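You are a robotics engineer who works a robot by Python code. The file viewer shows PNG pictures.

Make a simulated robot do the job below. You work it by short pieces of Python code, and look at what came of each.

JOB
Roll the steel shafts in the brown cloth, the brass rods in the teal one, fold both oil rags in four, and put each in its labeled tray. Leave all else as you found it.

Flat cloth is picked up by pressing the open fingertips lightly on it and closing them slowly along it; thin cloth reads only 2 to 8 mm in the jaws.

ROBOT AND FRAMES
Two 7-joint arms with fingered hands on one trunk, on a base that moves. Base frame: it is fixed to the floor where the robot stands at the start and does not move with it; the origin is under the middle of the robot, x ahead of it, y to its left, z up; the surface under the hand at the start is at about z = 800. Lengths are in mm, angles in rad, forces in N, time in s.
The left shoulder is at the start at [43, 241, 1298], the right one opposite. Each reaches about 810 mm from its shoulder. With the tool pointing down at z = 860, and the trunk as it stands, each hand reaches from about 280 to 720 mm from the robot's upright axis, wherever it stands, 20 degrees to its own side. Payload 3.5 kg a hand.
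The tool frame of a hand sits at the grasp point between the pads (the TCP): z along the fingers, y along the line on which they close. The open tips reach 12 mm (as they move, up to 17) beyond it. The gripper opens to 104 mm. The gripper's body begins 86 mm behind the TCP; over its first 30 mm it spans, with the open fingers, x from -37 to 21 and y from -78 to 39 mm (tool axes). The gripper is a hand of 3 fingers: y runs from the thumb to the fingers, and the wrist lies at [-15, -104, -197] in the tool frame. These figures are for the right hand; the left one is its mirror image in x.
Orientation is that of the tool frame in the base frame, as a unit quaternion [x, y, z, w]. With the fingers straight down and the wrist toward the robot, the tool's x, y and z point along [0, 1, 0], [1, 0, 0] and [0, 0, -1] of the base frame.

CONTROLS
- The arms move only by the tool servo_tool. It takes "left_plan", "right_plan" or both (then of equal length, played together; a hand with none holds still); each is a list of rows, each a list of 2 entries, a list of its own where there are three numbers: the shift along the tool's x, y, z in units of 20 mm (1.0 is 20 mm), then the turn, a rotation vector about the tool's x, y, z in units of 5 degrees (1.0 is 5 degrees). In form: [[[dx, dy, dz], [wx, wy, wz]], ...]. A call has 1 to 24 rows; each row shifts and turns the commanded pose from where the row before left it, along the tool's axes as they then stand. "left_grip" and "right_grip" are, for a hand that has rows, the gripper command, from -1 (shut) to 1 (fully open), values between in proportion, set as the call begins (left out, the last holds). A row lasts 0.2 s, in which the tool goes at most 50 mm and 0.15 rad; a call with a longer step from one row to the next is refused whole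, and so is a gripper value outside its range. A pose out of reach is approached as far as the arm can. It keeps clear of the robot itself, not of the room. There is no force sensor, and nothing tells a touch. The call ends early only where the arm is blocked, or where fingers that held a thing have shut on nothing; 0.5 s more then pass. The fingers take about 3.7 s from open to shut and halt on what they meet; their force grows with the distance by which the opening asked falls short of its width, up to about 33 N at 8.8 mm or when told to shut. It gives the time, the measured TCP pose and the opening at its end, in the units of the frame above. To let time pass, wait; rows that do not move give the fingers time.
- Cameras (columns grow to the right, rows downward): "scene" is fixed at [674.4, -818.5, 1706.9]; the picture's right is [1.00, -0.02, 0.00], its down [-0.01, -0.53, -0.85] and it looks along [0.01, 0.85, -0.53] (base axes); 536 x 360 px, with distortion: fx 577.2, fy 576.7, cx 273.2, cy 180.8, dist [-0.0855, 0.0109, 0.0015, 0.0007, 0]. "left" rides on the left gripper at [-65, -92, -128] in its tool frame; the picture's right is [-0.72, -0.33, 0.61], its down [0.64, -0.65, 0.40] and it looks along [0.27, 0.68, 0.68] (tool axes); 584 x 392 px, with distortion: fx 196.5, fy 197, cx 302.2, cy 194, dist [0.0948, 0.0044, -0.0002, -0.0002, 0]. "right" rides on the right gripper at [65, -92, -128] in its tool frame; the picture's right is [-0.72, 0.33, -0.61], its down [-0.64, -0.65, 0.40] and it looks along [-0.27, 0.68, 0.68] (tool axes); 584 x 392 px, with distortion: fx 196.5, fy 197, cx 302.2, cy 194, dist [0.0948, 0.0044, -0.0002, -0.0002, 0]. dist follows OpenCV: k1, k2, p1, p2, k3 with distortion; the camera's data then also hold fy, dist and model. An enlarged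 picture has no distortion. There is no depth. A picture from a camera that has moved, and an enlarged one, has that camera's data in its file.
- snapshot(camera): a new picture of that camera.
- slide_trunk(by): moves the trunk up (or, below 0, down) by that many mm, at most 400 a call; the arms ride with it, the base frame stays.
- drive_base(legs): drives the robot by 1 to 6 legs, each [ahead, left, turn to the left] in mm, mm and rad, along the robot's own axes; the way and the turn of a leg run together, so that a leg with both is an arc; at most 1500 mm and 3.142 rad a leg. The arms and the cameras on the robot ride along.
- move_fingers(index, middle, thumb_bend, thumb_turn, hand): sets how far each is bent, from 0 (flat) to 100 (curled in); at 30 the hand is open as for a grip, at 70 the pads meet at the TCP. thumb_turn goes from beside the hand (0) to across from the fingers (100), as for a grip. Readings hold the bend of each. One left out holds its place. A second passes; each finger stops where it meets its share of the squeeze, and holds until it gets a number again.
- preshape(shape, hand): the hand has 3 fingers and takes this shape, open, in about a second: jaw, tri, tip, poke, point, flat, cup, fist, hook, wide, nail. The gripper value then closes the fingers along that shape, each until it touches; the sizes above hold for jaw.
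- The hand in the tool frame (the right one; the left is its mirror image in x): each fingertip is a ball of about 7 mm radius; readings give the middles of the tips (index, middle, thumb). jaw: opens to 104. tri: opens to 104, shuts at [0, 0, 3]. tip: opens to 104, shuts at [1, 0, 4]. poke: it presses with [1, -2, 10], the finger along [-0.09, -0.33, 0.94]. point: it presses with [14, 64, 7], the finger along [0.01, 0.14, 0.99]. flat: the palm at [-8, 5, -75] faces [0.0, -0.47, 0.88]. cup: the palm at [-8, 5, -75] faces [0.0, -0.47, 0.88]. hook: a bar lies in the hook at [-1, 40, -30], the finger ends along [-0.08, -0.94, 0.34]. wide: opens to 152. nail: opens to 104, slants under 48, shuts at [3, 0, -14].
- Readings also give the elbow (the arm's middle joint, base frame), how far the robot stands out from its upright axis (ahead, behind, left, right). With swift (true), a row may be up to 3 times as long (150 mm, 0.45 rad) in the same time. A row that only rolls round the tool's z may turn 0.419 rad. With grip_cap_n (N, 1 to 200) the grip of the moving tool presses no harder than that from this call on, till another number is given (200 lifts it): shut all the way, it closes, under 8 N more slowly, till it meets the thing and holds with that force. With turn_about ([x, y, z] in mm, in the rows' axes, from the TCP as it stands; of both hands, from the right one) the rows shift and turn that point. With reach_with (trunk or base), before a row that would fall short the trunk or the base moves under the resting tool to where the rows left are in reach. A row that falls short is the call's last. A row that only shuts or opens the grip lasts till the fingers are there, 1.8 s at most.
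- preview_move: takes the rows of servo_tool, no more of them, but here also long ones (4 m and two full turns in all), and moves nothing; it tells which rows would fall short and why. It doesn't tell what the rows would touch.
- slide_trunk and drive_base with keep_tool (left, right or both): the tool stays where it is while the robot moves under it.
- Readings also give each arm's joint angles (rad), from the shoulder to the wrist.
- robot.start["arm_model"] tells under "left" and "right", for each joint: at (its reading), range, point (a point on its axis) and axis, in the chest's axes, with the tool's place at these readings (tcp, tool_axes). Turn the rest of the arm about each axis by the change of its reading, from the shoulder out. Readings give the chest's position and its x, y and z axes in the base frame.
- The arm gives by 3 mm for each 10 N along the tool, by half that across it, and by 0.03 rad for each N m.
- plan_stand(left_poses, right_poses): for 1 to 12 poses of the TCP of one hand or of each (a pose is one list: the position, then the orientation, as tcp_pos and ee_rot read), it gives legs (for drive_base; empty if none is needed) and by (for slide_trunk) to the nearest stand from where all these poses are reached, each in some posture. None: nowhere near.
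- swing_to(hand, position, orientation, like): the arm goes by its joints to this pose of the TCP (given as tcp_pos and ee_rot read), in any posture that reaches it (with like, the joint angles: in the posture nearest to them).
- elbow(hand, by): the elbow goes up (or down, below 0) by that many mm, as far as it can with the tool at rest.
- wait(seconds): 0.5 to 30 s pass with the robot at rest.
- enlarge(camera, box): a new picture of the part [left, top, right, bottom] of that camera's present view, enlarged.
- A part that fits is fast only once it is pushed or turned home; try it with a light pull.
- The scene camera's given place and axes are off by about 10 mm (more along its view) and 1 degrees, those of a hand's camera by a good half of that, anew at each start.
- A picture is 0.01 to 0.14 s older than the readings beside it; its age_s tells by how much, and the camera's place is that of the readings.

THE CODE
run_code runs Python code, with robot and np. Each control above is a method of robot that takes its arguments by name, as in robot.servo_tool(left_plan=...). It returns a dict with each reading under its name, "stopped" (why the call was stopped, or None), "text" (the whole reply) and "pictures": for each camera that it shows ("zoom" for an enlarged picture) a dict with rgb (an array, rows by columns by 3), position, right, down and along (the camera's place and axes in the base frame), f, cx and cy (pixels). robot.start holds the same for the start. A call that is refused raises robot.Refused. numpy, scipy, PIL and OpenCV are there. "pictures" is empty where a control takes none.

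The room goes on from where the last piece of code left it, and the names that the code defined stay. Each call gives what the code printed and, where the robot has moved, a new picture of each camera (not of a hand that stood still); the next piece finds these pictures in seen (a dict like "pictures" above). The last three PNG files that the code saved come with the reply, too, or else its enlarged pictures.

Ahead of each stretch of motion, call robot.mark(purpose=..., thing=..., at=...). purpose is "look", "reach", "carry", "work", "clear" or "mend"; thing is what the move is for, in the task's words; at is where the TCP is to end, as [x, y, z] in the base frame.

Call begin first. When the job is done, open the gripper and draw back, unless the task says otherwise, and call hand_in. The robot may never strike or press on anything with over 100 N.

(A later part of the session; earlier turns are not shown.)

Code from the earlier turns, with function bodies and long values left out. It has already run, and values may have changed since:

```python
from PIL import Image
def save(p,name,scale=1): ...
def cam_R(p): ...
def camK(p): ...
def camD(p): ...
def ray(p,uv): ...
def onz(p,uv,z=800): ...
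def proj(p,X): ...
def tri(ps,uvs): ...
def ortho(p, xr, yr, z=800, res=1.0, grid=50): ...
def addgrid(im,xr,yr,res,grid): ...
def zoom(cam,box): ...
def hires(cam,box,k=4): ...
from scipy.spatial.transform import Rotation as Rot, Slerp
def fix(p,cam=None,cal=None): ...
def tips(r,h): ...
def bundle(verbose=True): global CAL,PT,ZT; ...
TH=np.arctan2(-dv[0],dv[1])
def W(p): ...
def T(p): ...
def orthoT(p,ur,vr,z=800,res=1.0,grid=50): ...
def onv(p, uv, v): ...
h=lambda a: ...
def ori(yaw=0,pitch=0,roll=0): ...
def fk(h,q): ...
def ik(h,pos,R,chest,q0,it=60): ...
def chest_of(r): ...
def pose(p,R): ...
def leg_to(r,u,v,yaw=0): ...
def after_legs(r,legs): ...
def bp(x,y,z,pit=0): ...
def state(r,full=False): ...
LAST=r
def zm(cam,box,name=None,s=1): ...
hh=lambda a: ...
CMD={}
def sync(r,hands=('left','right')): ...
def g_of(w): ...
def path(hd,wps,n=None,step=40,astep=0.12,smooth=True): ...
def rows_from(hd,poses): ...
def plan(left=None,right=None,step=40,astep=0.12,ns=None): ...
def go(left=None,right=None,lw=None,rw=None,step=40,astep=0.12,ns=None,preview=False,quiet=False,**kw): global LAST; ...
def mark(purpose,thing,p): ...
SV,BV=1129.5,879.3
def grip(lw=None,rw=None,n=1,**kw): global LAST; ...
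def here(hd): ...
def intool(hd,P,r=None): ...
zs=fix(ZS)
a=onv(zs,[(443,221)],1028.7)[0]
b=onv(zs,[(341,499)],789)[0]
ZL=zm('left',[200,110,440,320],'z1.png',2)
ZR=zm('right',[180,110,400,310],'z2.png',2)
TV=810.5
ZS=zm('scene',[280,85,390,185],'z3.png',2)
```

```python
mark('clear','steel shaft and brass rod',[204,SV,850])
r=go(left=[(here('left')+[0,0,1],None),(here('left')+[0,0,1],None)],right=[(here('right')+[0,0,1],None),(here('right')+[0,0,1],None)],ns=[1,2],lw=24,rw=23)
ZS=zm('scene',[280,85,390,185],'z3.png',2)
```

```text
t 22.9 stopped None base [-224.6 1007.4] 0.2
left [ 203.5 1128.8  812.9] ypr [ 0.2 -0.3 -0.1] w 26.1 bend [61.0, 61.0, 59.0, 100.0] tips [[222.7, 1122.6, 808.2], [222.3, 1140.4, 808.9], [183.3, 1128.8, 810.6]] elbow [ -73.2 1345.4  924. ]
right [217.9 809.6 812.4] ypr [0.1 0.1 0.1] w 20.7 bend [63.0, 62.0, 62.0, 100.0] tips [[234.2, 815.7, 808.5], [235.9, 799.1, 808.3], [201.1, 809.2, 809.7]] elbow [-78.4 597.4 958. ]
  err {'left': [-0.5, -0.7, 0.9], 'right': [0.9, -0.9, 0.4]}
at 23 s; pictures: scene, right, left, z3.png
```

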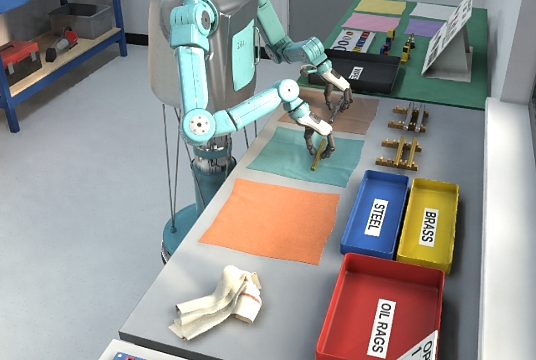

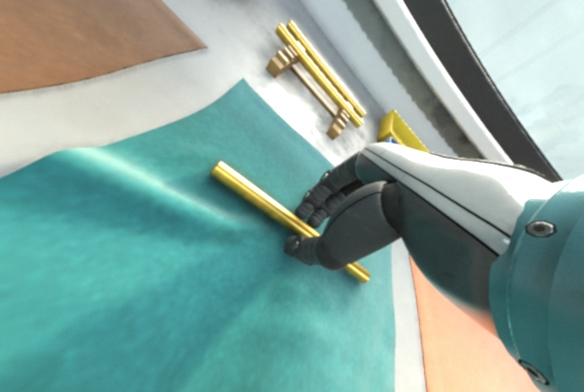

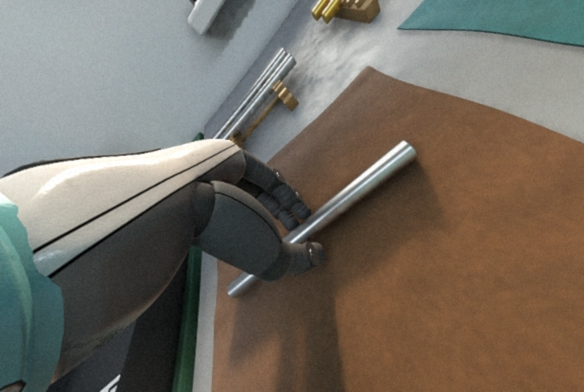

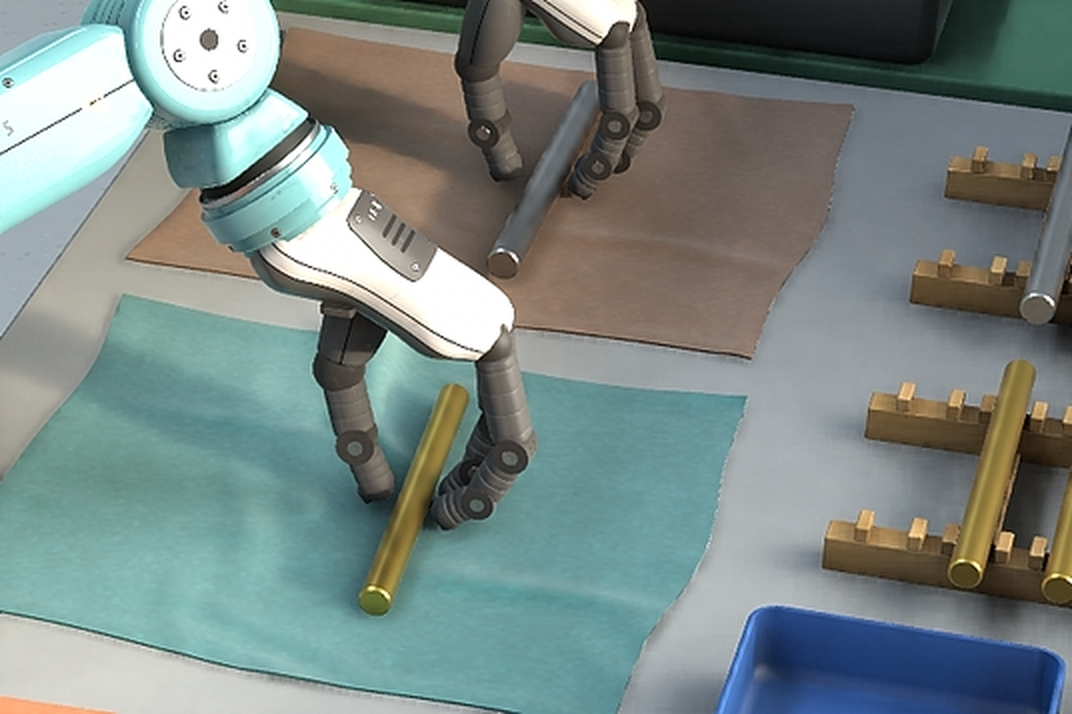

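```python
def to_rack(us,ub):
    sync(LAST)
    L=np.array([us-2.2,SV,825.4]);Rr=np.array([ub-2.8,BV,825.8]);a=np.array([-np.sin(np.radians(25)),0,np.cos(np.radians(25))])
    l0,r0=here('left'),here('right')
    return go(left=[(l0+[0,0,14],None),(l0+[8,0,36],None),((l0+L)/2+[0,0,50],ori(0,15)),(L+45*a,ori(0,25)),(L+16*a,None),(L,None)],
       right=[(r0+[0,0,14],None),(r0+[8,0,36],None),((r0+Rr)/2+[0,0,50],ori(0,15)),(Rr+45*a,ori(0,25)),(Rr+16*a,None),(Rr,None)],ns=[1,1,3,3,2,2])
mark('reach','second steel shaft and second brass rod',[452,SV,825])
r=to_rack(454.6,454.1)
ZS=zm('scene',[350,90,460,180],'z3.png',2); ZS2=zm('scene',[270,85,390,190],'z2.png',2)
```

```text
t 26.3 stopped None base [-224.5 1007.4] 0.2
left [ 453.1 1129.4  825.9] ypr [ 0.1 25.1  0.3] w 26.1 bend [61.0, 61.0, 59.0, 100.0] tips [[472.4, 1123.3, 829.8], [471.7, 1141.1, 830.4], [435.8, 1129.5, 815.2]] elbow [  32. 1282.  965.]
right [450.5 879.2 824.2] ypr [ 0.1 25.1 -0.1] w 24.3 bend [62.0, 61.0, 61.0, 100.0] tips [[468.4, 885.2, 828.4], [468.5, 868.6, 829.2], [433.9, 879.1, 813.8]] elbow [ 32.  719.7 966. ]
  err {'left': [0.7, -0.1, 0.5], 'right': [-0.8, -0.1, -1.6]}
at 26 s; pictures: scene, right, left, z3.png, z2.png
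```

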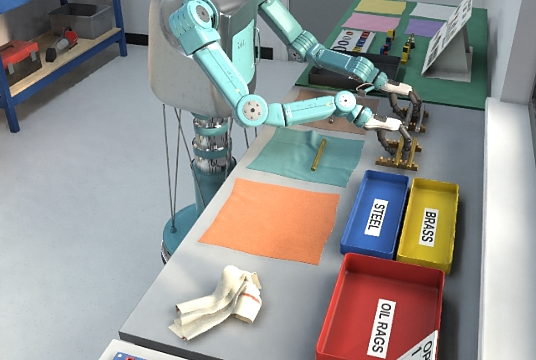

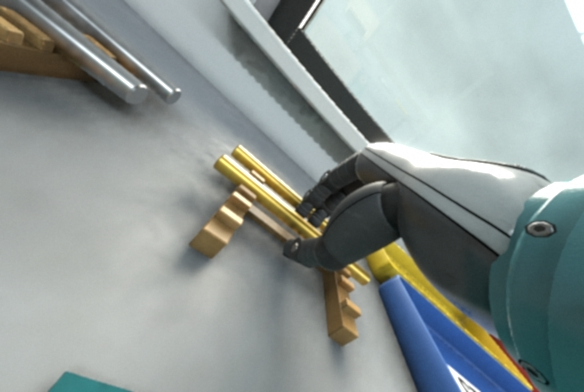

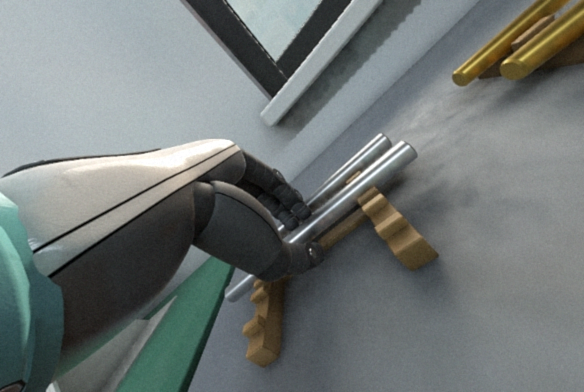

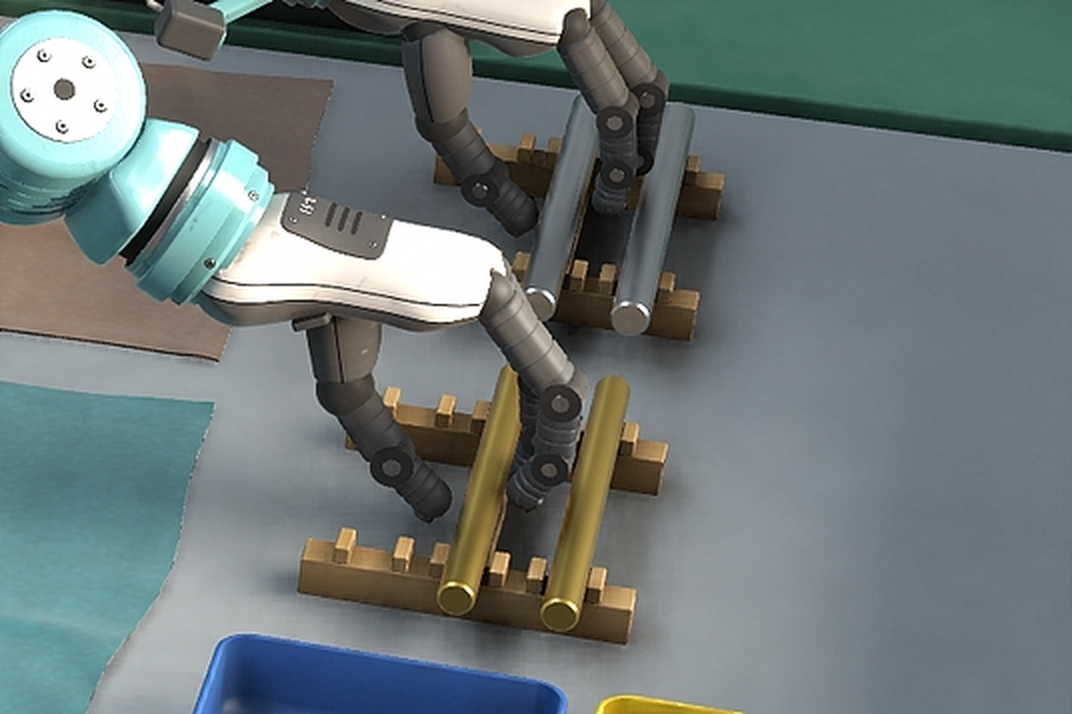

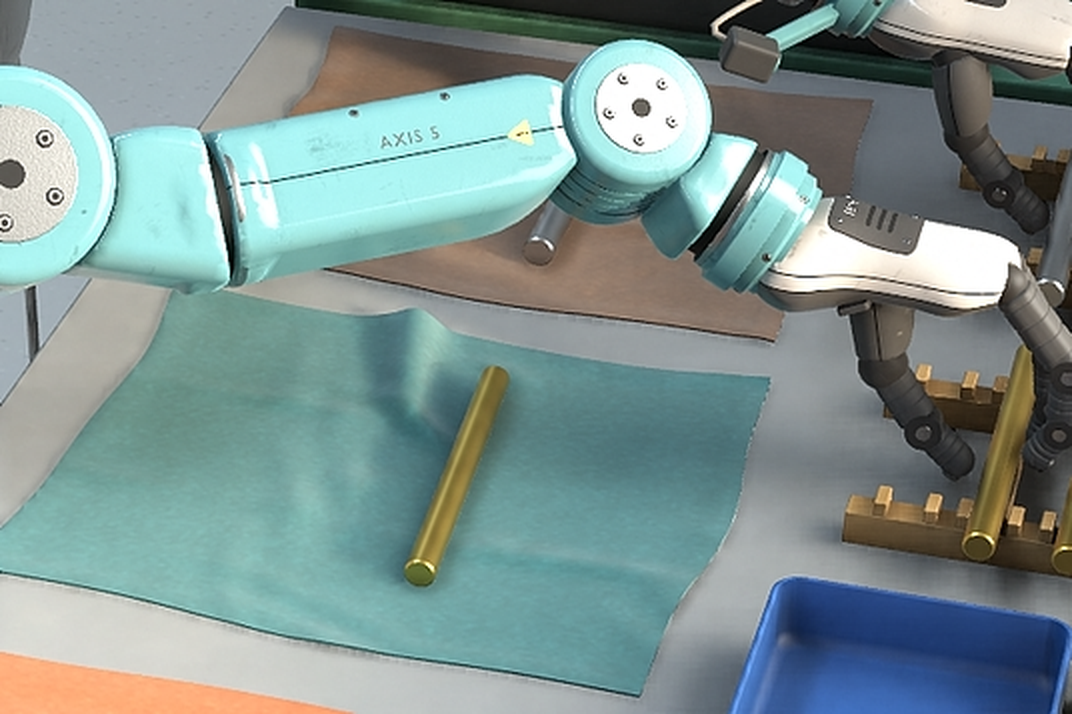

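```python
z2=fix(ZS2)
print('steel end',onv(z2,[(540,251)],1029),T(onz(z2,[(540,251)],809.5)),'brass ends',onv(z2,[(420,573)],720.5),T(onz(z2,[(420,573),(497,376)],808.5)))
grip(0,0,grip_cap_n=20)
def to_cloth(us,ub,z=830):
    l0,r0=here('left'),here('right')
    return go(left=[(l0+[-1,0,10],None),(l0+[-10,0,34],None),([350,SV,866],ori(0,13)),([us+15,SV,850],ori(0,2)),([us,SV,z],ori(0,0))],
     right=[(r0+[-1,0,10],None),(r0+[-10,0,34],None),([355,850,866],ori(0,13)),([ub+15,815,850],ori(0,2)),([ub,TV,z],ori(0,0))],ns=[1,1,3,3,2])
mark('carry','second shaft to the brown cloth and second rod to the teal cloth',[246,SV,813])
r=to_cloth(246,252,832)
ZS=zm('scene',[280,85,390,185],'z3.png',2)
```

```text
steel end [[ 206.9 1029.   807.2]] [[ 207.8 1024.6  809.5]] brass ends [[225.7 720.5 805.7]] [[226.8 716.1 808.5]
 [217.2 896.1 808.5]]
t 28.5 stopped None base [-224.5 1007.4] 0.2
left [ 453.3 1129.5  825.7] ypr [-0.  25.   0.3] w 11.1 bend [67.0, 67.0, 64.0, 100.0] tips [[465.0, 1122.9, 827.0], [465.1, 1139.5, 827.3], [441.4, 1129.6, 817.8]] elbow [  32. 1282.  965.]
right [450.9 880.1 825.4] ypr [ 0.  25.2  0. ] w 12.0 bend [65.0, 64.0, 68.0, 100.0] tips [[465.2, 885.5, 828.9], [465.7, 868.8, 827.9], [444.6, 881.3, 820.4]] elbow [ 32.9 720.1 966. ]
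t 31.7 stopped None base [-224.5 1007.4] 0.2
left [ 246.6 1129.2  832. ] ypr [-0.2 -0.   0. ] w 10.2 bend [67.0, 67.0, 64.0, 100.0] tips [[257.7, 1122.6, 828.3], [257.9, 1139.4, 827.8], [232.4, 1129.4, 829.9]] elbow [ -39.  1334.9  933. ]
right [251.7 810.2 831.4] ypr [-0.1 -0.2 -0.1] w 11.1 bend [65.0, 65.0, 68.0, 100.0] tips [[266.1, 815.6, 828.4], [265.1, 799.3, 827.5], [242.2, 810.7, 828.8]] elbow [-47.8 606.8 963. ]
  err {'left': [0.6, -0.3, 0.0], 'right': [-0.3, -0.3, -0.6]}
at 32 s; pictures: scene, right, left, z3.png
```

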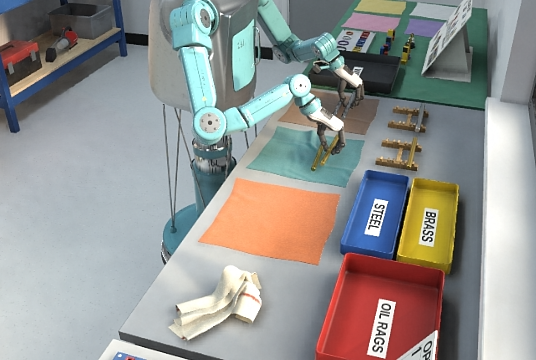

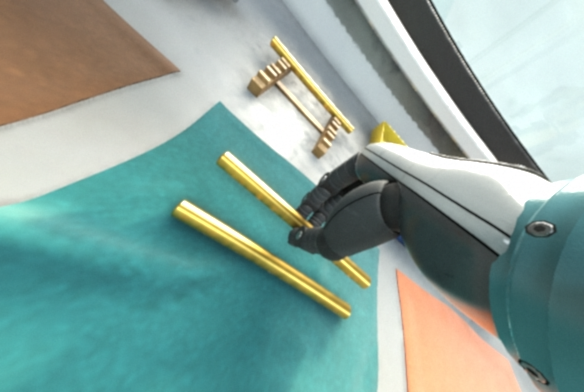

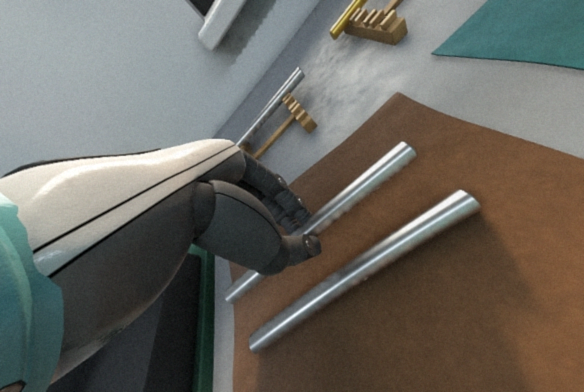

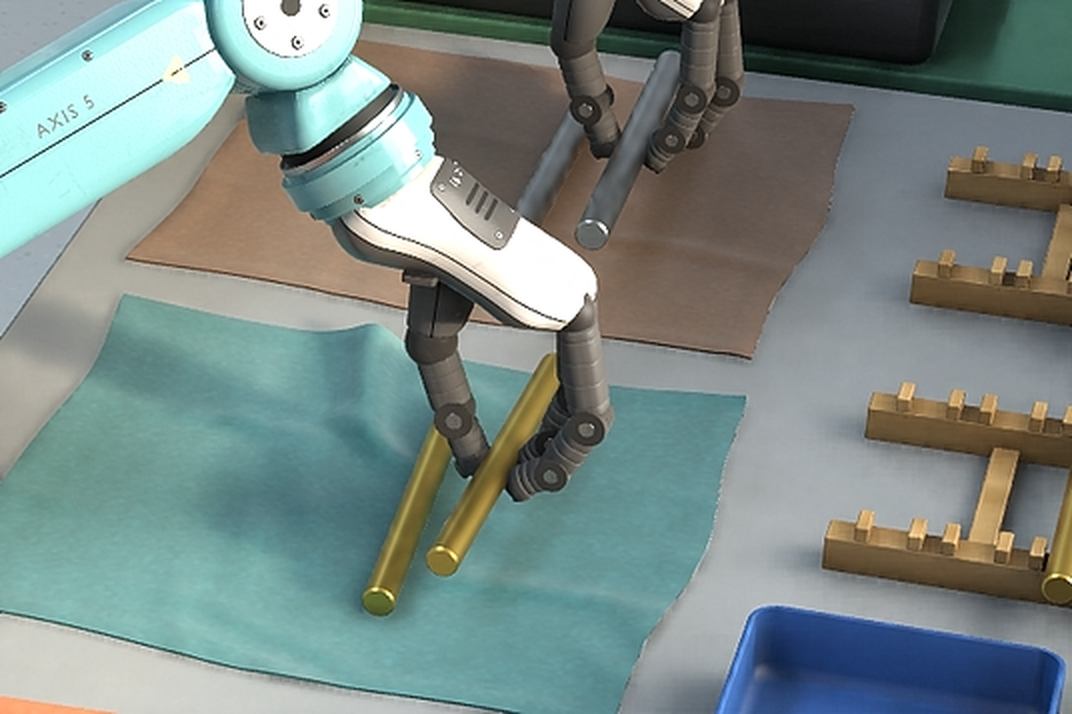

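```python
zs=fix(ZS); pr=fix(seen['right'],'right'); pl=fix(seen['left'],'left')
for nm,ps,uv in (('b2R',[zs,pr],[(442,561),(368,284)]),('b2L',[zs,pr],[(552,364),(222,156)]),('b1R',[zs,pr],[(379,601),(349,314)]),('s2R',[zs,pl],[(592,235),(411,148)]),('s2L',[zs,pl],[(670,60),(228,300)])):
    X,e=tri(ps,uv);print(nm,T(X),np.round(e,1))
print('b1',T(onz(pr,[(178,209),(349,314)],808)))
print('s1',T(onz(pl,[(472,199),(251,346)],809)))
```

```text
b2R [251.  719.2 830.6] [0.7 0.7]
b2L [257.8 899.6 829.5] [0.6 0.6]
b1R [225.7 716.4 808.3] [1.1 1.1]
s2R [ 247.3 1028.5  828.5] [0.5 0.5]
s2L [ 244.3 1232.8  828.7] [0.1 0.1]
b1 [[214.3 895.9 808. ]
 [224.7 715.9 808. ]]
s1 [[ 204.7 1027.8  809. ]
 [ 206.3 1230.6  809. ]]
at 32 s; pictures: none, as the robot has not moved
```

```python
sync(LAST)
r=go(left=[([241.5,SV-0.5,820],None),([241.5,SV-0.5,813.6],None)],right=[([253,TV-1,820],ori(2.5,0)),([253,TV-1,813.6],None)],ns=[1,1],quiet=True)
mark('clear','second shaft and second rod',[241,SV,850])
r=grip(23,22)
ZS2=zm('scene',[280,85,390,185],'z2.png',2)
mark('reach','third steel shaft and third brass rod',[490,SV,825])
r=to_rack(492,493)
ZS=zm('scene',[350,90,460,180],'z3.png',2)
```

```text
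t 34.0 stopped None base [-224.5 1007.4] 0.2
left [ 241.6 1129.1  813.5] ypr [-0.2 -0.   0. ] w 23.7 bend [61.0, 61.0, 60.0, 100.0] tips [[260.7, 1123.2, 809.5], [259.6, 1139.3, 809.3], [221.7, 1129.6, 810.7]] elbow [ -47.8 1339.2  931. ]
right [253.2 809.6 813.5] ypr [2.4 0.3 0. ] w 22.5 bend [62.0, 62.0, 61.0, 100.0] tips [[270.7, 815.9, 808.9], [271.2, 799.8, 809.8], [235.0, 809.3, 810.5]] elbow [-55.3 604.3 962. ]
t 37.1 stopped None base [-224.5 1007.4] 0.2
left [ 489.9 1130.1  825.7] ypr [ 0.5 24.9 -0. ] w 23.7 bend [61.0, 61.0, 60.0, 100.0] tips [[509.1, 1124.4, 830.2], [507.9, 1140.5, 829.5], [473.1, 1130.3, 814.8]] elbow [  59.3 1260.7  988. ]
right [489.7 879.9 825.1] ypr [ 0.3 24.8 -0.2] w 23.4 bend [62.0, 62.0, 61.0, 100.0] tips [[507.7, 885.6, 828.2], [507.2, 869.5, 829.0], [473.3, 879.2, 814.7]] elbow [ 61.8 743.7 989. ]
  err {'left': [0.1, 0.6, 0.3], 'right': [-0.5, 0.6, -0.7]}
at 37 s; pictures: scene, right, left, z2.png, z3.png
```

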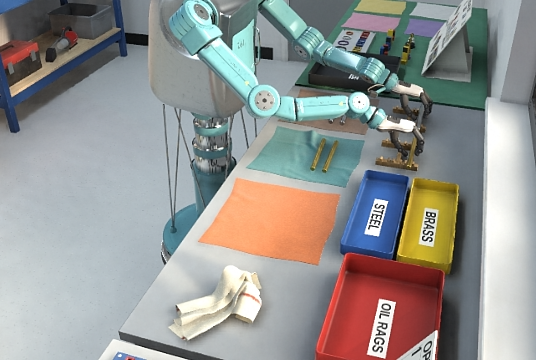

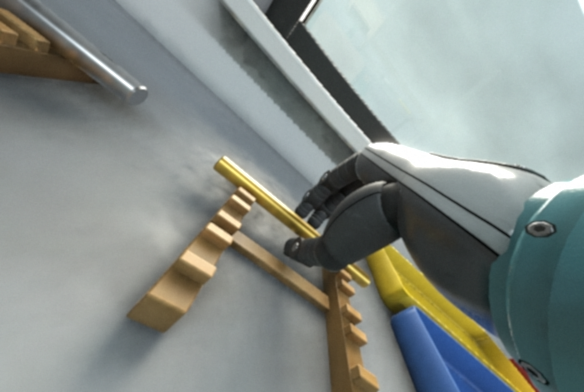

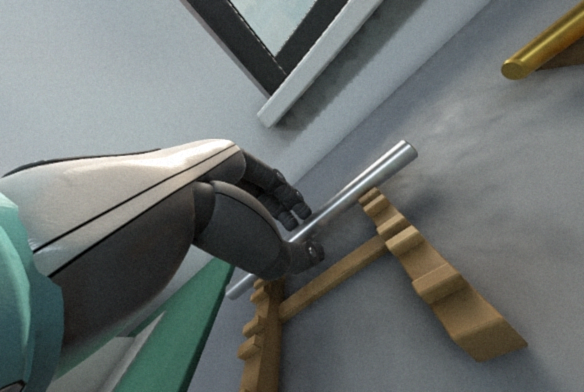

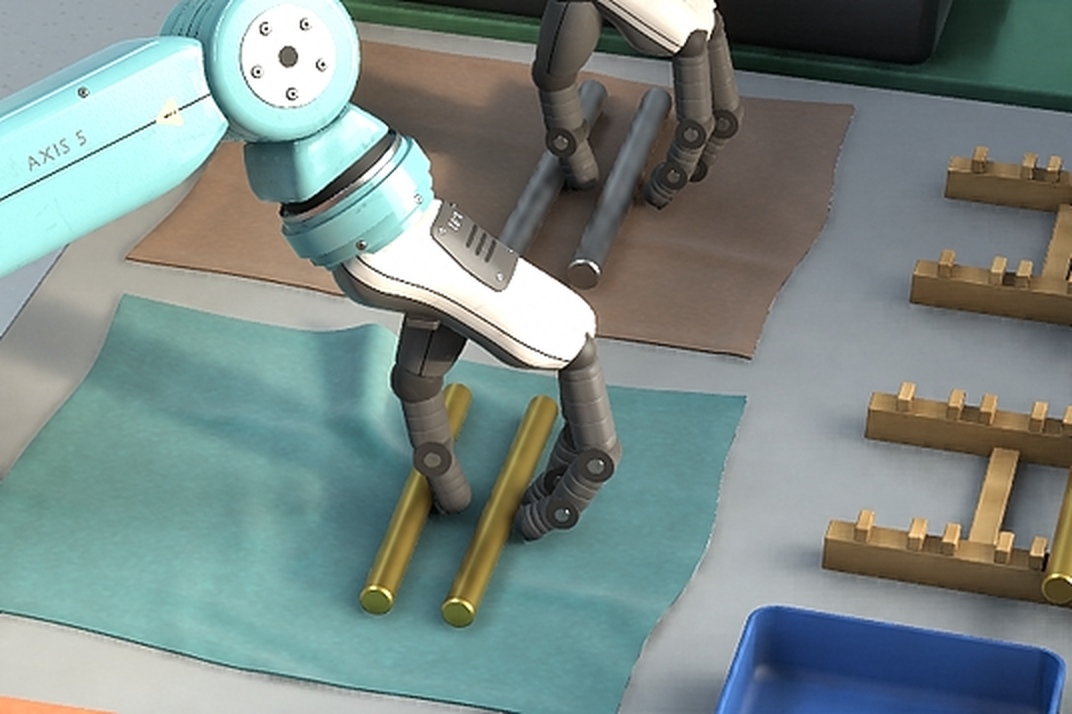

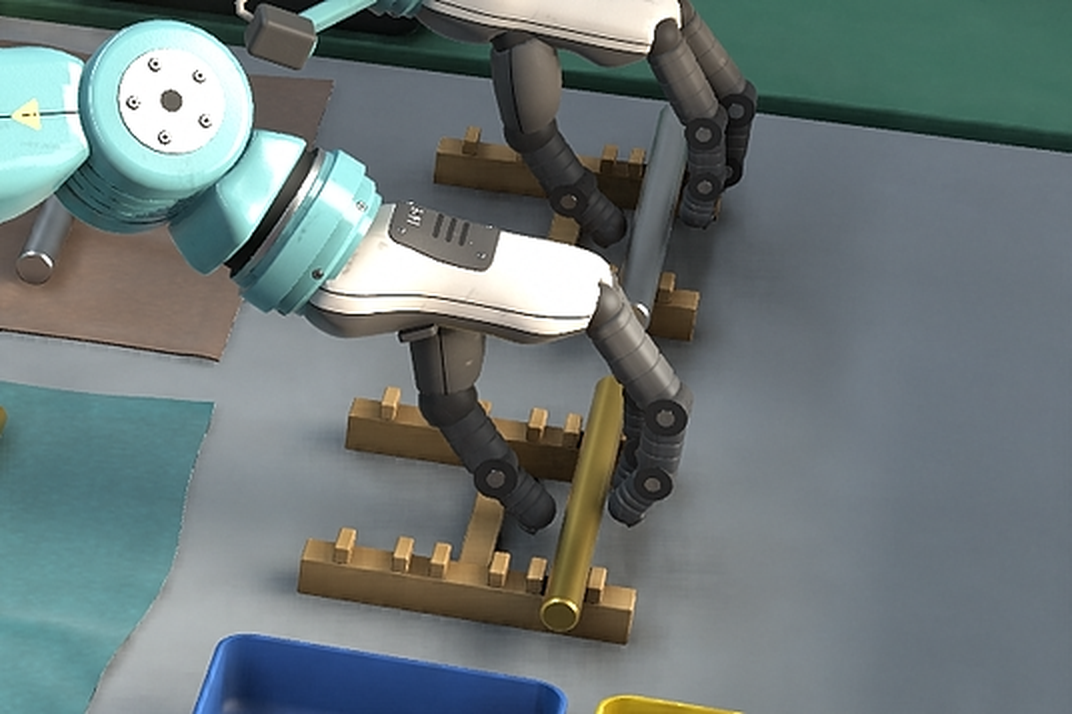

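```python
grip(0,0,grip_cap_n=20)
mark('carry','third shaft to the brown cloth and third rod to the teal cloth',[278,SV,813])
r=to_cloth(279,289,830)
ZS=zm('scene',[280,85,390,185],'z3.png',2)
ZL=zm('left',[200,90,520,392],'z1.png',2); ZR=zm('right',[130,90,420,392],'z2.png',2)
```

```text
t 38.5 stopped None base [-224.5 1007.4] 0.2
left [ 490.2 1130.4  826.2] ypr [ 0.4 24.9  0.2] w 9.6 bend [66.0, 66.0, 65.0, 100.0] tips [[501.8, 1123.2, 827.3], [502.4, 1142.3, 827.2], [479.4, 1129.7, 819.4]] elbow [  59.3 1260.7  988. ]
right [489.6 879.8 824.5] ypr [ 0.3 24.8 -0.2] w 9.0 bend [67.0, 67.0, 67.0, 100.0] tips [[501.0, 886.2, 825.0], [502.0, 868.8, 825.6], [481.6, 879.9, 817.5]] elbow [ 62.2 742.7 989. ]
t 41.0 stopped None base [-224.6 1007.4] 0.2
left [ 278.9 1129.4  830.4] ypr [ 0.3 -0.   0.2] w 9.6 bend [67.0, 67.0, 65.0, 100.0] tips [[289.8, 1122.2, 826.6], [290.6, 1139.7, 826.9], [265.1, 1128.5, 827.3]] elbow [ -19.6 1324.6  940. ]
right [289.1 809.9 829.8] ypr [ 0.5 -0.2 -0.1] w 8.4 bend [67.0, 67.0, 67.0, 100.0] tips [[299.9, 815.2, 825.4], [300.5, 798.4, 826.0], [276.5, 810.6, 827.3]] elbow [-26.7 622.5 965. ]
  err {'left': [-0.1, -0.1, 0.4], 'right': [0.1, -0.6, -0.2]}
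at 41 s; pictures: scene, right, left, z3.png, z1.png, z2.png
```

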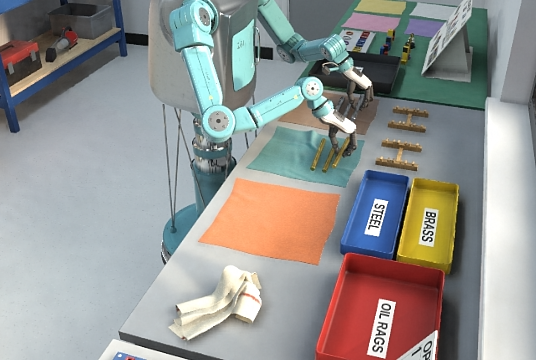

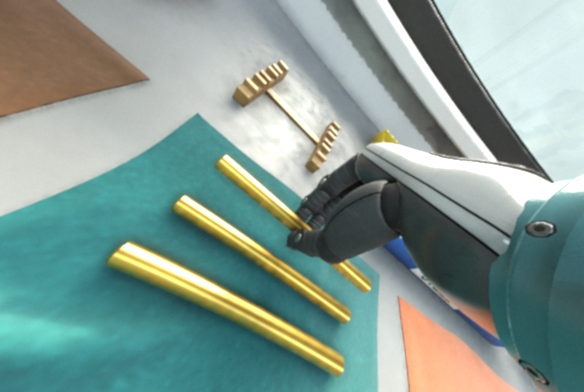

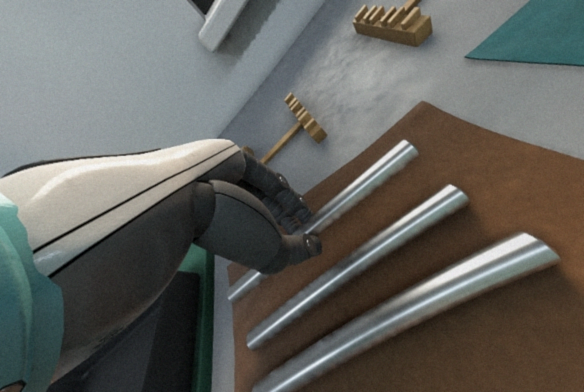

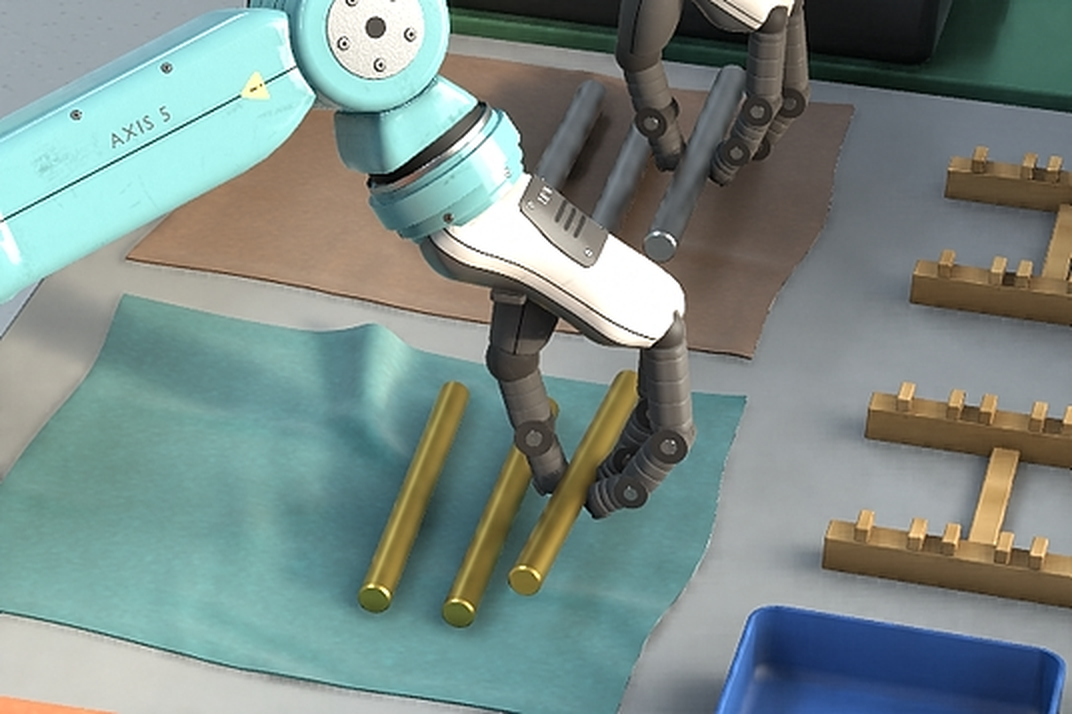

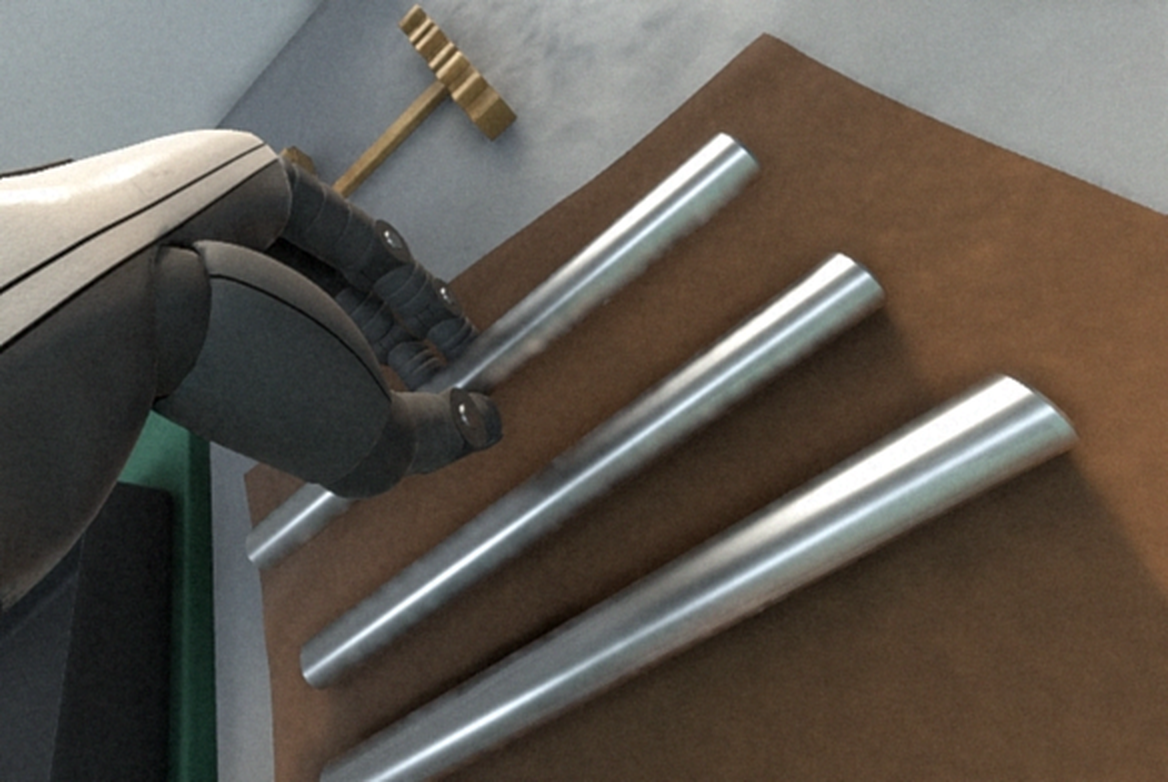

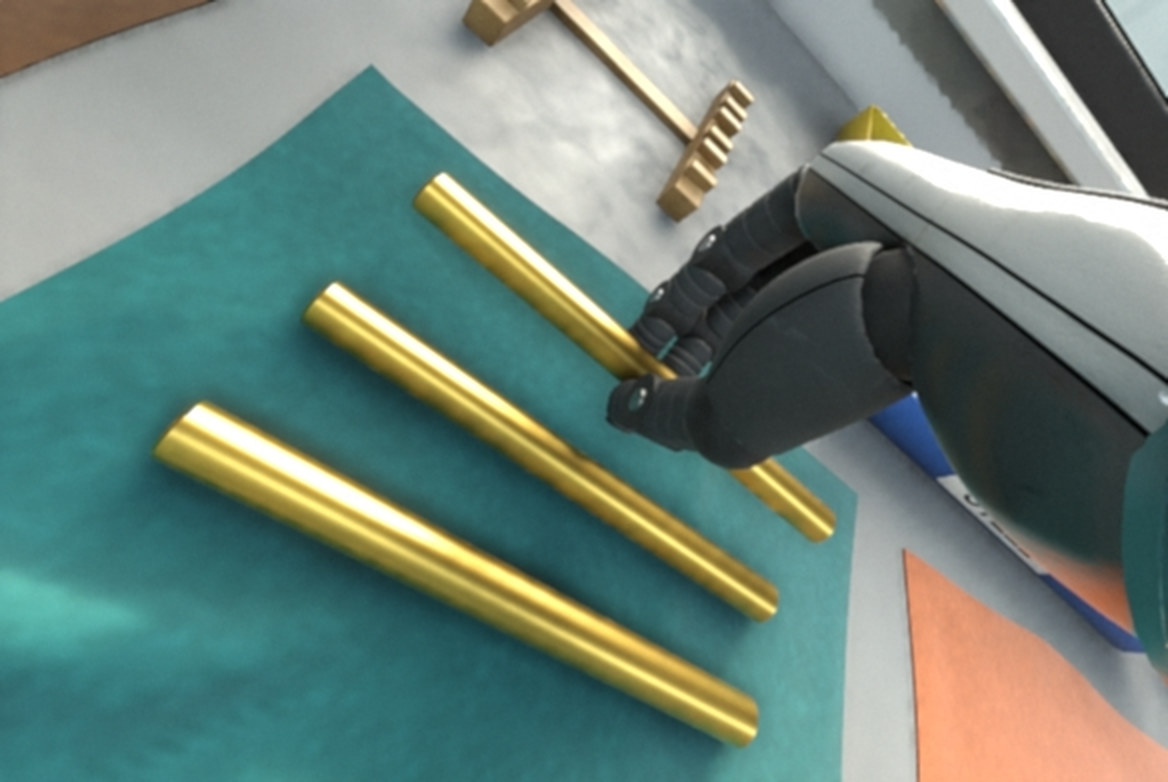

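```python
zs=fix(ZS); zl=fix(ZL); zr=fix(ZR)
print('s1',T(onz(zl,[(1040,405)],809)),'s2',T(onz(zl,[(863,274),(311,672)],809)))
print('b1',T(onz(zr,[(177,428),(749,725)],808)),'b2',T(onz(zr,[(318,300),(770,605)],808)))
for nm,ps,uv in (('b3R',[zs,zr],[(524,579),(826,529)]),('b3L',[zs,zr],[(628,380),(428,188)]),('s3R',[zs,zl],[(660,245),(741,150)]),('s3L',[zs,zl],[(733,75),(254,556)])):
    X,e=tri(ps,uv);print(nm,T(X),np.round(e,1))
```

```text
s1 [[ 205.9 1027.8  809. ]] s2 [[ 244.5 1028.7  809. ]
 [ 239.3 1229.8  809. ]]
b1 [[214.  898.8 808. ]
 [223.6 719.5 808. ]] b2 [[254.5 898.6 808. ]
 [259.3 719.  808. ]]
b3R [285.9 718.9 828.8] [0.2 0.2]
b3L [291.8 898.3 827.3] [0.2 0.2]
s3R [ 280.  1028.1  828.8] [0. 0.]
s3L [ 277.2 1231.6  825.9] [0.5 0.5]
at 41 s; pictures: none, as the robot has not moved
```

```python
sync(LAST)
r=go(left=[([278,SV-0.5,820],None),([278,SV-0.5,813.8],None)],right=[([291,TV-0.5,820],ori(3,0)),([291,TV-0.5,813.5],None)],ns=[1,1],quiet=True)
mark('clear','third shaft and third rod',[278,SV,860])
r=grip(23,22)
r=go(left=[(here('left')+[0,0,14],None),(here('left')+[6,0,50],None)],right=[(here('right')+[0,0,14],None),(here('right')+[6,0,50],ori(0,0))],ns=[1,1])
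ZS=zm('scene',[240,80,390,195],'z3.png',2)
```

```text
t 43.4 stopped None base [-224.5 1007.4] 0.2
left [ 278.2 1128.8  813.9] ypr [ 0.3 -0.   0.2] w 22.8 bend [61.0, 61.0, 61.0, 100.0] tips [[297.2, 1123.6, 810.5], [297.5, 1139.3, 809.9], [258.9, 1128.3, 811.1]] elbow [ -25.9 1324.6  937. ]
right [291.1 810.1 813.5] ypr [2.9 0.2 0. ] w 21.0 bend [61.0, 62.0, 62.0, 100.0] tips [[308.6, 817.5, 809.7], [310.1, 800.3, 810.1], [272.4, 809.4, 810.3]] elbow [-31.4 620.9 963. ]
t 44.3 stopped None base [-224.5 1007.4] 0.2
left [ 283.1 1129.   863.6] ypr [ 0.3 -0.1  0.1] w 22.8 bend [61.0, 61.0, 61.0, 100.0] tips [[302.1, 1123.8, 860.2], [302.4, 1139.5, 859.6], [262.7, 1129.0, 860.9]] elbow [  -2.5 1324.1  950. ]
right [296.2 810.4 863.3] ypr [-0.2  0.3  0.1] w 21.0 bend [61.0, 62.0, 62.0, 100.0] tips [[314.0, 816.9, 859.5], [314.6, 799.7, 860.0], [277.5, 810.8, 860.1]] elbow [-12.2 623.3 972. ]
  err {'left': [-0.9, -0.0, -0.2], 'right': [-0.8, 0.4, -0.2]}
at 44 s; pictures: scene, right, left, z3.png
```

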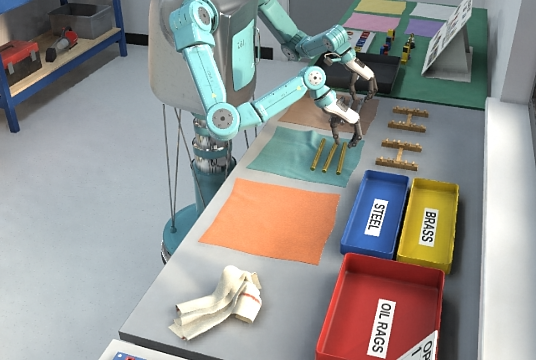

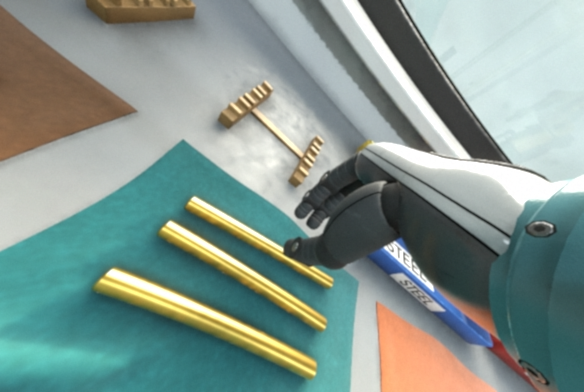

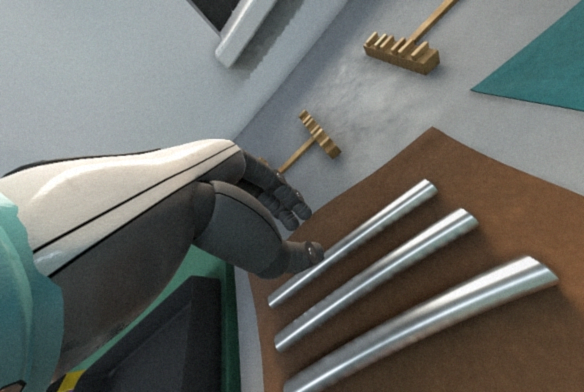

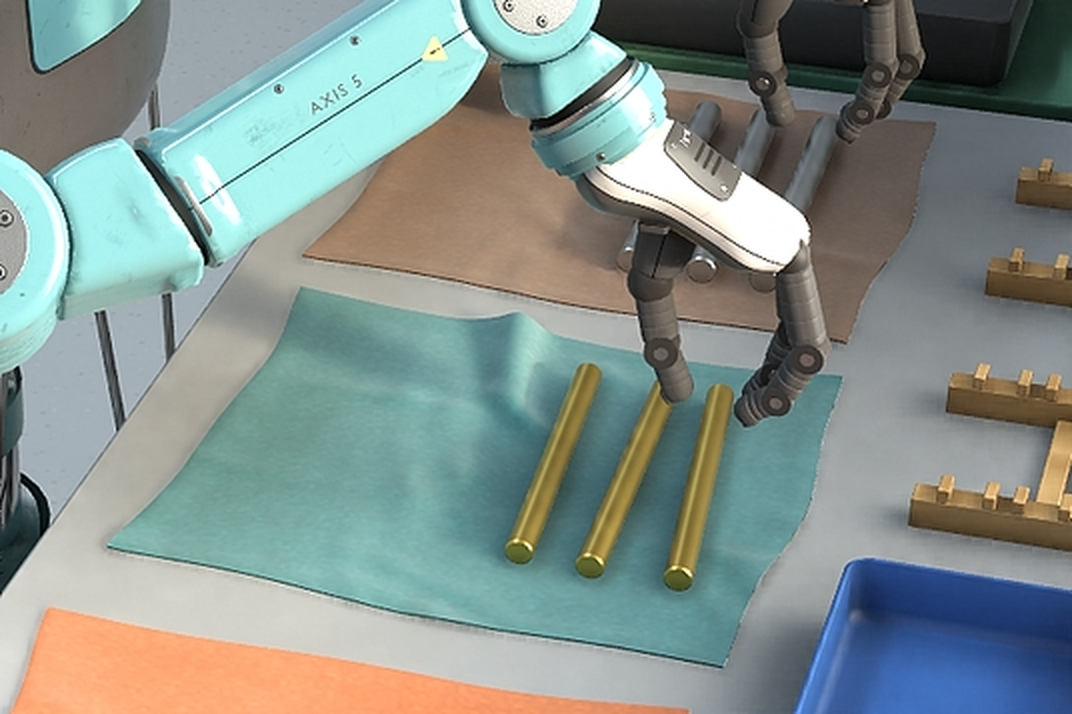

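```python
CH0=chest_of(LAST); b0=LAST['robot x, y, heading']
def chest_at(u,v,yaw=0,ref=None):
    r=ref or LAST; c=chest_of(r); b=r['robot x, y, heading']
    Rb=Rot.from_euler('z',b[2]).as_matrix(); cp=Rb.T@(c[0]-[b[0],b[1],0]); cR=Rb.T@c[1]
    Rn=Rot.from_euler('z',TH+np.radians(yaw)).as_matrix()
    return W([u,v,0])+Rn@cp, Rn@cR
def check(hd,pts,ch,q=None,show=True):
    q=np.array(LAST[hd+'_joint angles']) if q is None else q; ok=True
    for p,Rq in pts:
        q,ep,er,el=ik(hd,W(p),Rq,ch,q,200)
        ok&=ep<2 and er<1
        if show: print(hd,np.round(p).tolist(),'err %.1f %.1f'%(ep,er),np.round(q,2).tolist(),'elbow',np.round(T(el)).tolist())
    return ok
for bu in (-280,-310):
    print(bu); ch=chest_at(bu,1128)
    check('left',[([310,1248,811],ori()),([260,1248,850],ori(0,20)),([210,1248,830],ori(0,40)),([150,1248,860],ori(0,10)),([55,1248,811],ori()),([100,1248,880],ori()),([200,1248,900],ori(0,-10)),([300,1248,815],ori(0,-20))],ch)
zl=fix(seen['left'],'left');zr=fix(seen['right'],'right')
Image.fromarray(np.hstack([orthoT(zl,(0,420),(940,1320),801.5,0.6),orthoT(zr,(0,420),(620,1000),801.5,0.6)])).save('o1.png')
```

```text
-280
left [310, 1248, 811] err 0.0 0.0 [0.75, 0.22, -0.68, 1.45, 0.16, -1.29, 0.65] elbow [-24.0, 1417.0, 966.0]
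left [260, 1248, 850] err 0.1 0.0 [0.48, 0.37, -0.73, 1.92, -0.2, -1.22, 0.86] elbow [-96.0, 1457.0, 933.0]
left [210, 1248, 830] err 0.0 0.0 [0.15, 0.4, -0.77, 1.96, -0.89, -0.9, 1.24] elbow [-190.0, 1466.0, 911.0]
left [150, 1248, 860] err 0.1 0.0 [0.3, 0.37, -0.7, 2.27, -0.18, -1.55, 0.77] elbow [-146.0, 1460.0, 916.0]
left [55, 1248, 811] err 0.0 0.0 [0.08, 0.42, -0.77, 2.37, -0.22, -1.6, 0.83] elbow [-208.0, 1473.0, 913.0]
left [100, 1248, 880] err 0.2 0.0 [0.31, 0.32, -0.67, 2.41, -0.06, -1.85, 0.71] elbow [-141.0, 1444.0, 913.0]
left [200, 1248, 900] err 0.0 0.0 [0.65, 0.17, -0.51, 1.96, 0.19, -1.91, 0.57] elbow [-45.0, 1406.0, 949.0]
left [300, 1248, 815] err 0.1 0.0 [0.9, 0.05, -0.49, 1.13, 0.26, -1.53, 0.42] elbow [13.0, 1369.0, 997.0]
-310
left [310, 1248, 811] err 0.1 0.0 [0.83, 0.18, -0.68, 1.28, 0.18, -1.22, 0.61] elbow [-35.0, 1403.0, 981.0]
left [260, 1248, 850] err 0.2 0.0 [0.55, 0.33, -0.72, 1.8, -0.17, -1.16, 0.84] elbow [-107.0, 1448.0, 939.0]
left [210, 1248, 830] err 0.0 0.0 [0.21, 0.36, -0.74, 1.87, -0.84, -0.85, 1.21] elbow [-200.0, 1455.0, 910.0]
left [150, 1248, 860] err 0.1 0.0 [0.37, 0.36, -0.69, 2.18, -0.12, -1.51, 0.76] elbow [-155.0, 1456.0, 921.0]
left [55, 1248, 811] err 0.0 0.0 [0.17, 0.41, -0.74, 2.3, -0.15, -1.59, 0.81] elbow [-214.0, 1469.0, 913.0]
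left [100, 1248, 880] err 0.2 0.0 [0.39, 0.31, -0.65, 2.31, -0.0, -1.81, 0.71] elbow [-149.0, 1444.0, 920.0]
left [200, 1248, 900] err 0.0 0.0 [0.73, 0.18, -0.52, 1.83, 0.22, -1.84, 0.57] elbow [-57.0, 1406.0, 962.0]
left [300, 1248, 815] err 0.3 0.0 [1.02, 0.01, -0.51, 0.89, 0.29, -1.42, 0.39] elbow [6.0, 1357.0, 1027.0]
at 44 s; pictures: o1.png
```

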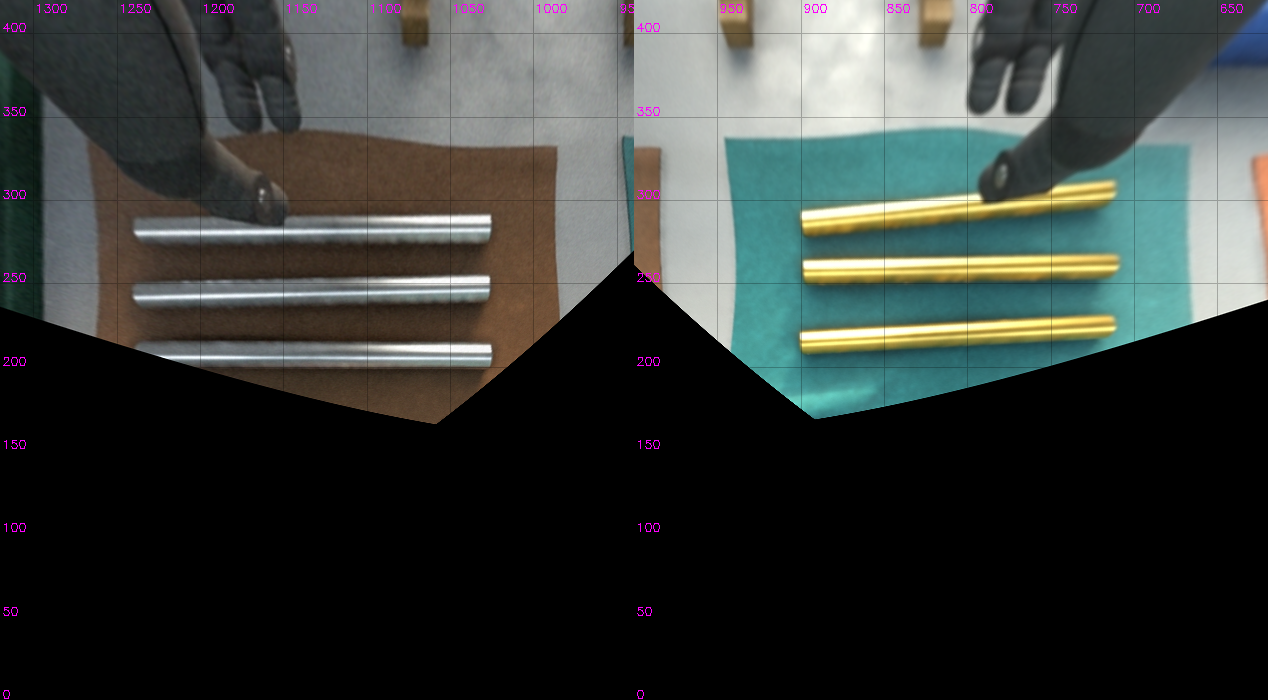

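```python
mark('reach','far edge of the brown cloth',[309,1246,811])
r=robot.drive_base(legs=[leg_to(LAST,-295,1127,0)]); LAST=r; state(r); sync(r)
r=go(left=[([300,1246,845],ori(0,1.5)),([309,1246,822],None),([309,1246,811],None)],right=[([296,1004,845],ori(0,1.5)),([305,1006,822],None),([305,1006,811],None)],lw=28,rw=28,ns=[4,1,2])
ZS=zm('scene',[290,70,400,160],'z3.png',2)
ZL=zm('left',[220,140,400,300],'z1.png',2); ZR=zm('right',[210,140,390,300],'z2.png',2)
```

```text
t 45.8 stopped None base [-299.  1126.7] -0.3
left [ 213.9 1244.   863.7] ypr [-0.1  0.1  0.1] w 22.8 bend [61.0, 61.0, 61.0, 100.0] tips [[232.8, 1238.7, 860.3], [233.2, 1254.4, 859.7], [193.5, 1244.2, 861.0]] elbow [ -70.2 1441.5  950. ]
right [224.9 925.2 863.7] ypr [-0.7  0.3  0.1] w 21.0 bend [61.0, 62.0, 62.0, 100.0] tips [[242.8, 931.5, 859.9], [243.3, 914.3, 860.4], [206.2, 925.7, 860.5]] elbow [-85.2 740.9 973. ]
t 47.7 stopped None base [-296.5 1125.1] -0.3
left [ 308.9 1245.7  812.6] ypr [-0.2  1.3  0.1] w 27.3 bend [59.0, 59.0, 60.0, 100.0] tips [[330.4, 1240.1, 809.2], [330.5, 1256.7, 809.5], [286.9, 1245.3, 808.5]] elbow [ -33.8 1409.6  969. ]
right [ 305.2 1006.7  813.2] ypr [0.1 1.5 0.1] w 26.1 bend [59.0, 60.0, 60.0, 100.0] tips [[325.9, 1012.4, 809.7], [327.1, 995.5, 808.8], [283.3, 1005.8, 809.5]] elbow [-31.8 832.1 975. ]
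  err {'left': [-0.1, -0.3, 1.6], 'right': [0.2, 0.7, 2.2]}
at 48 s; pictures: scene, right, left, z3.png, z1.png, z2.png
```

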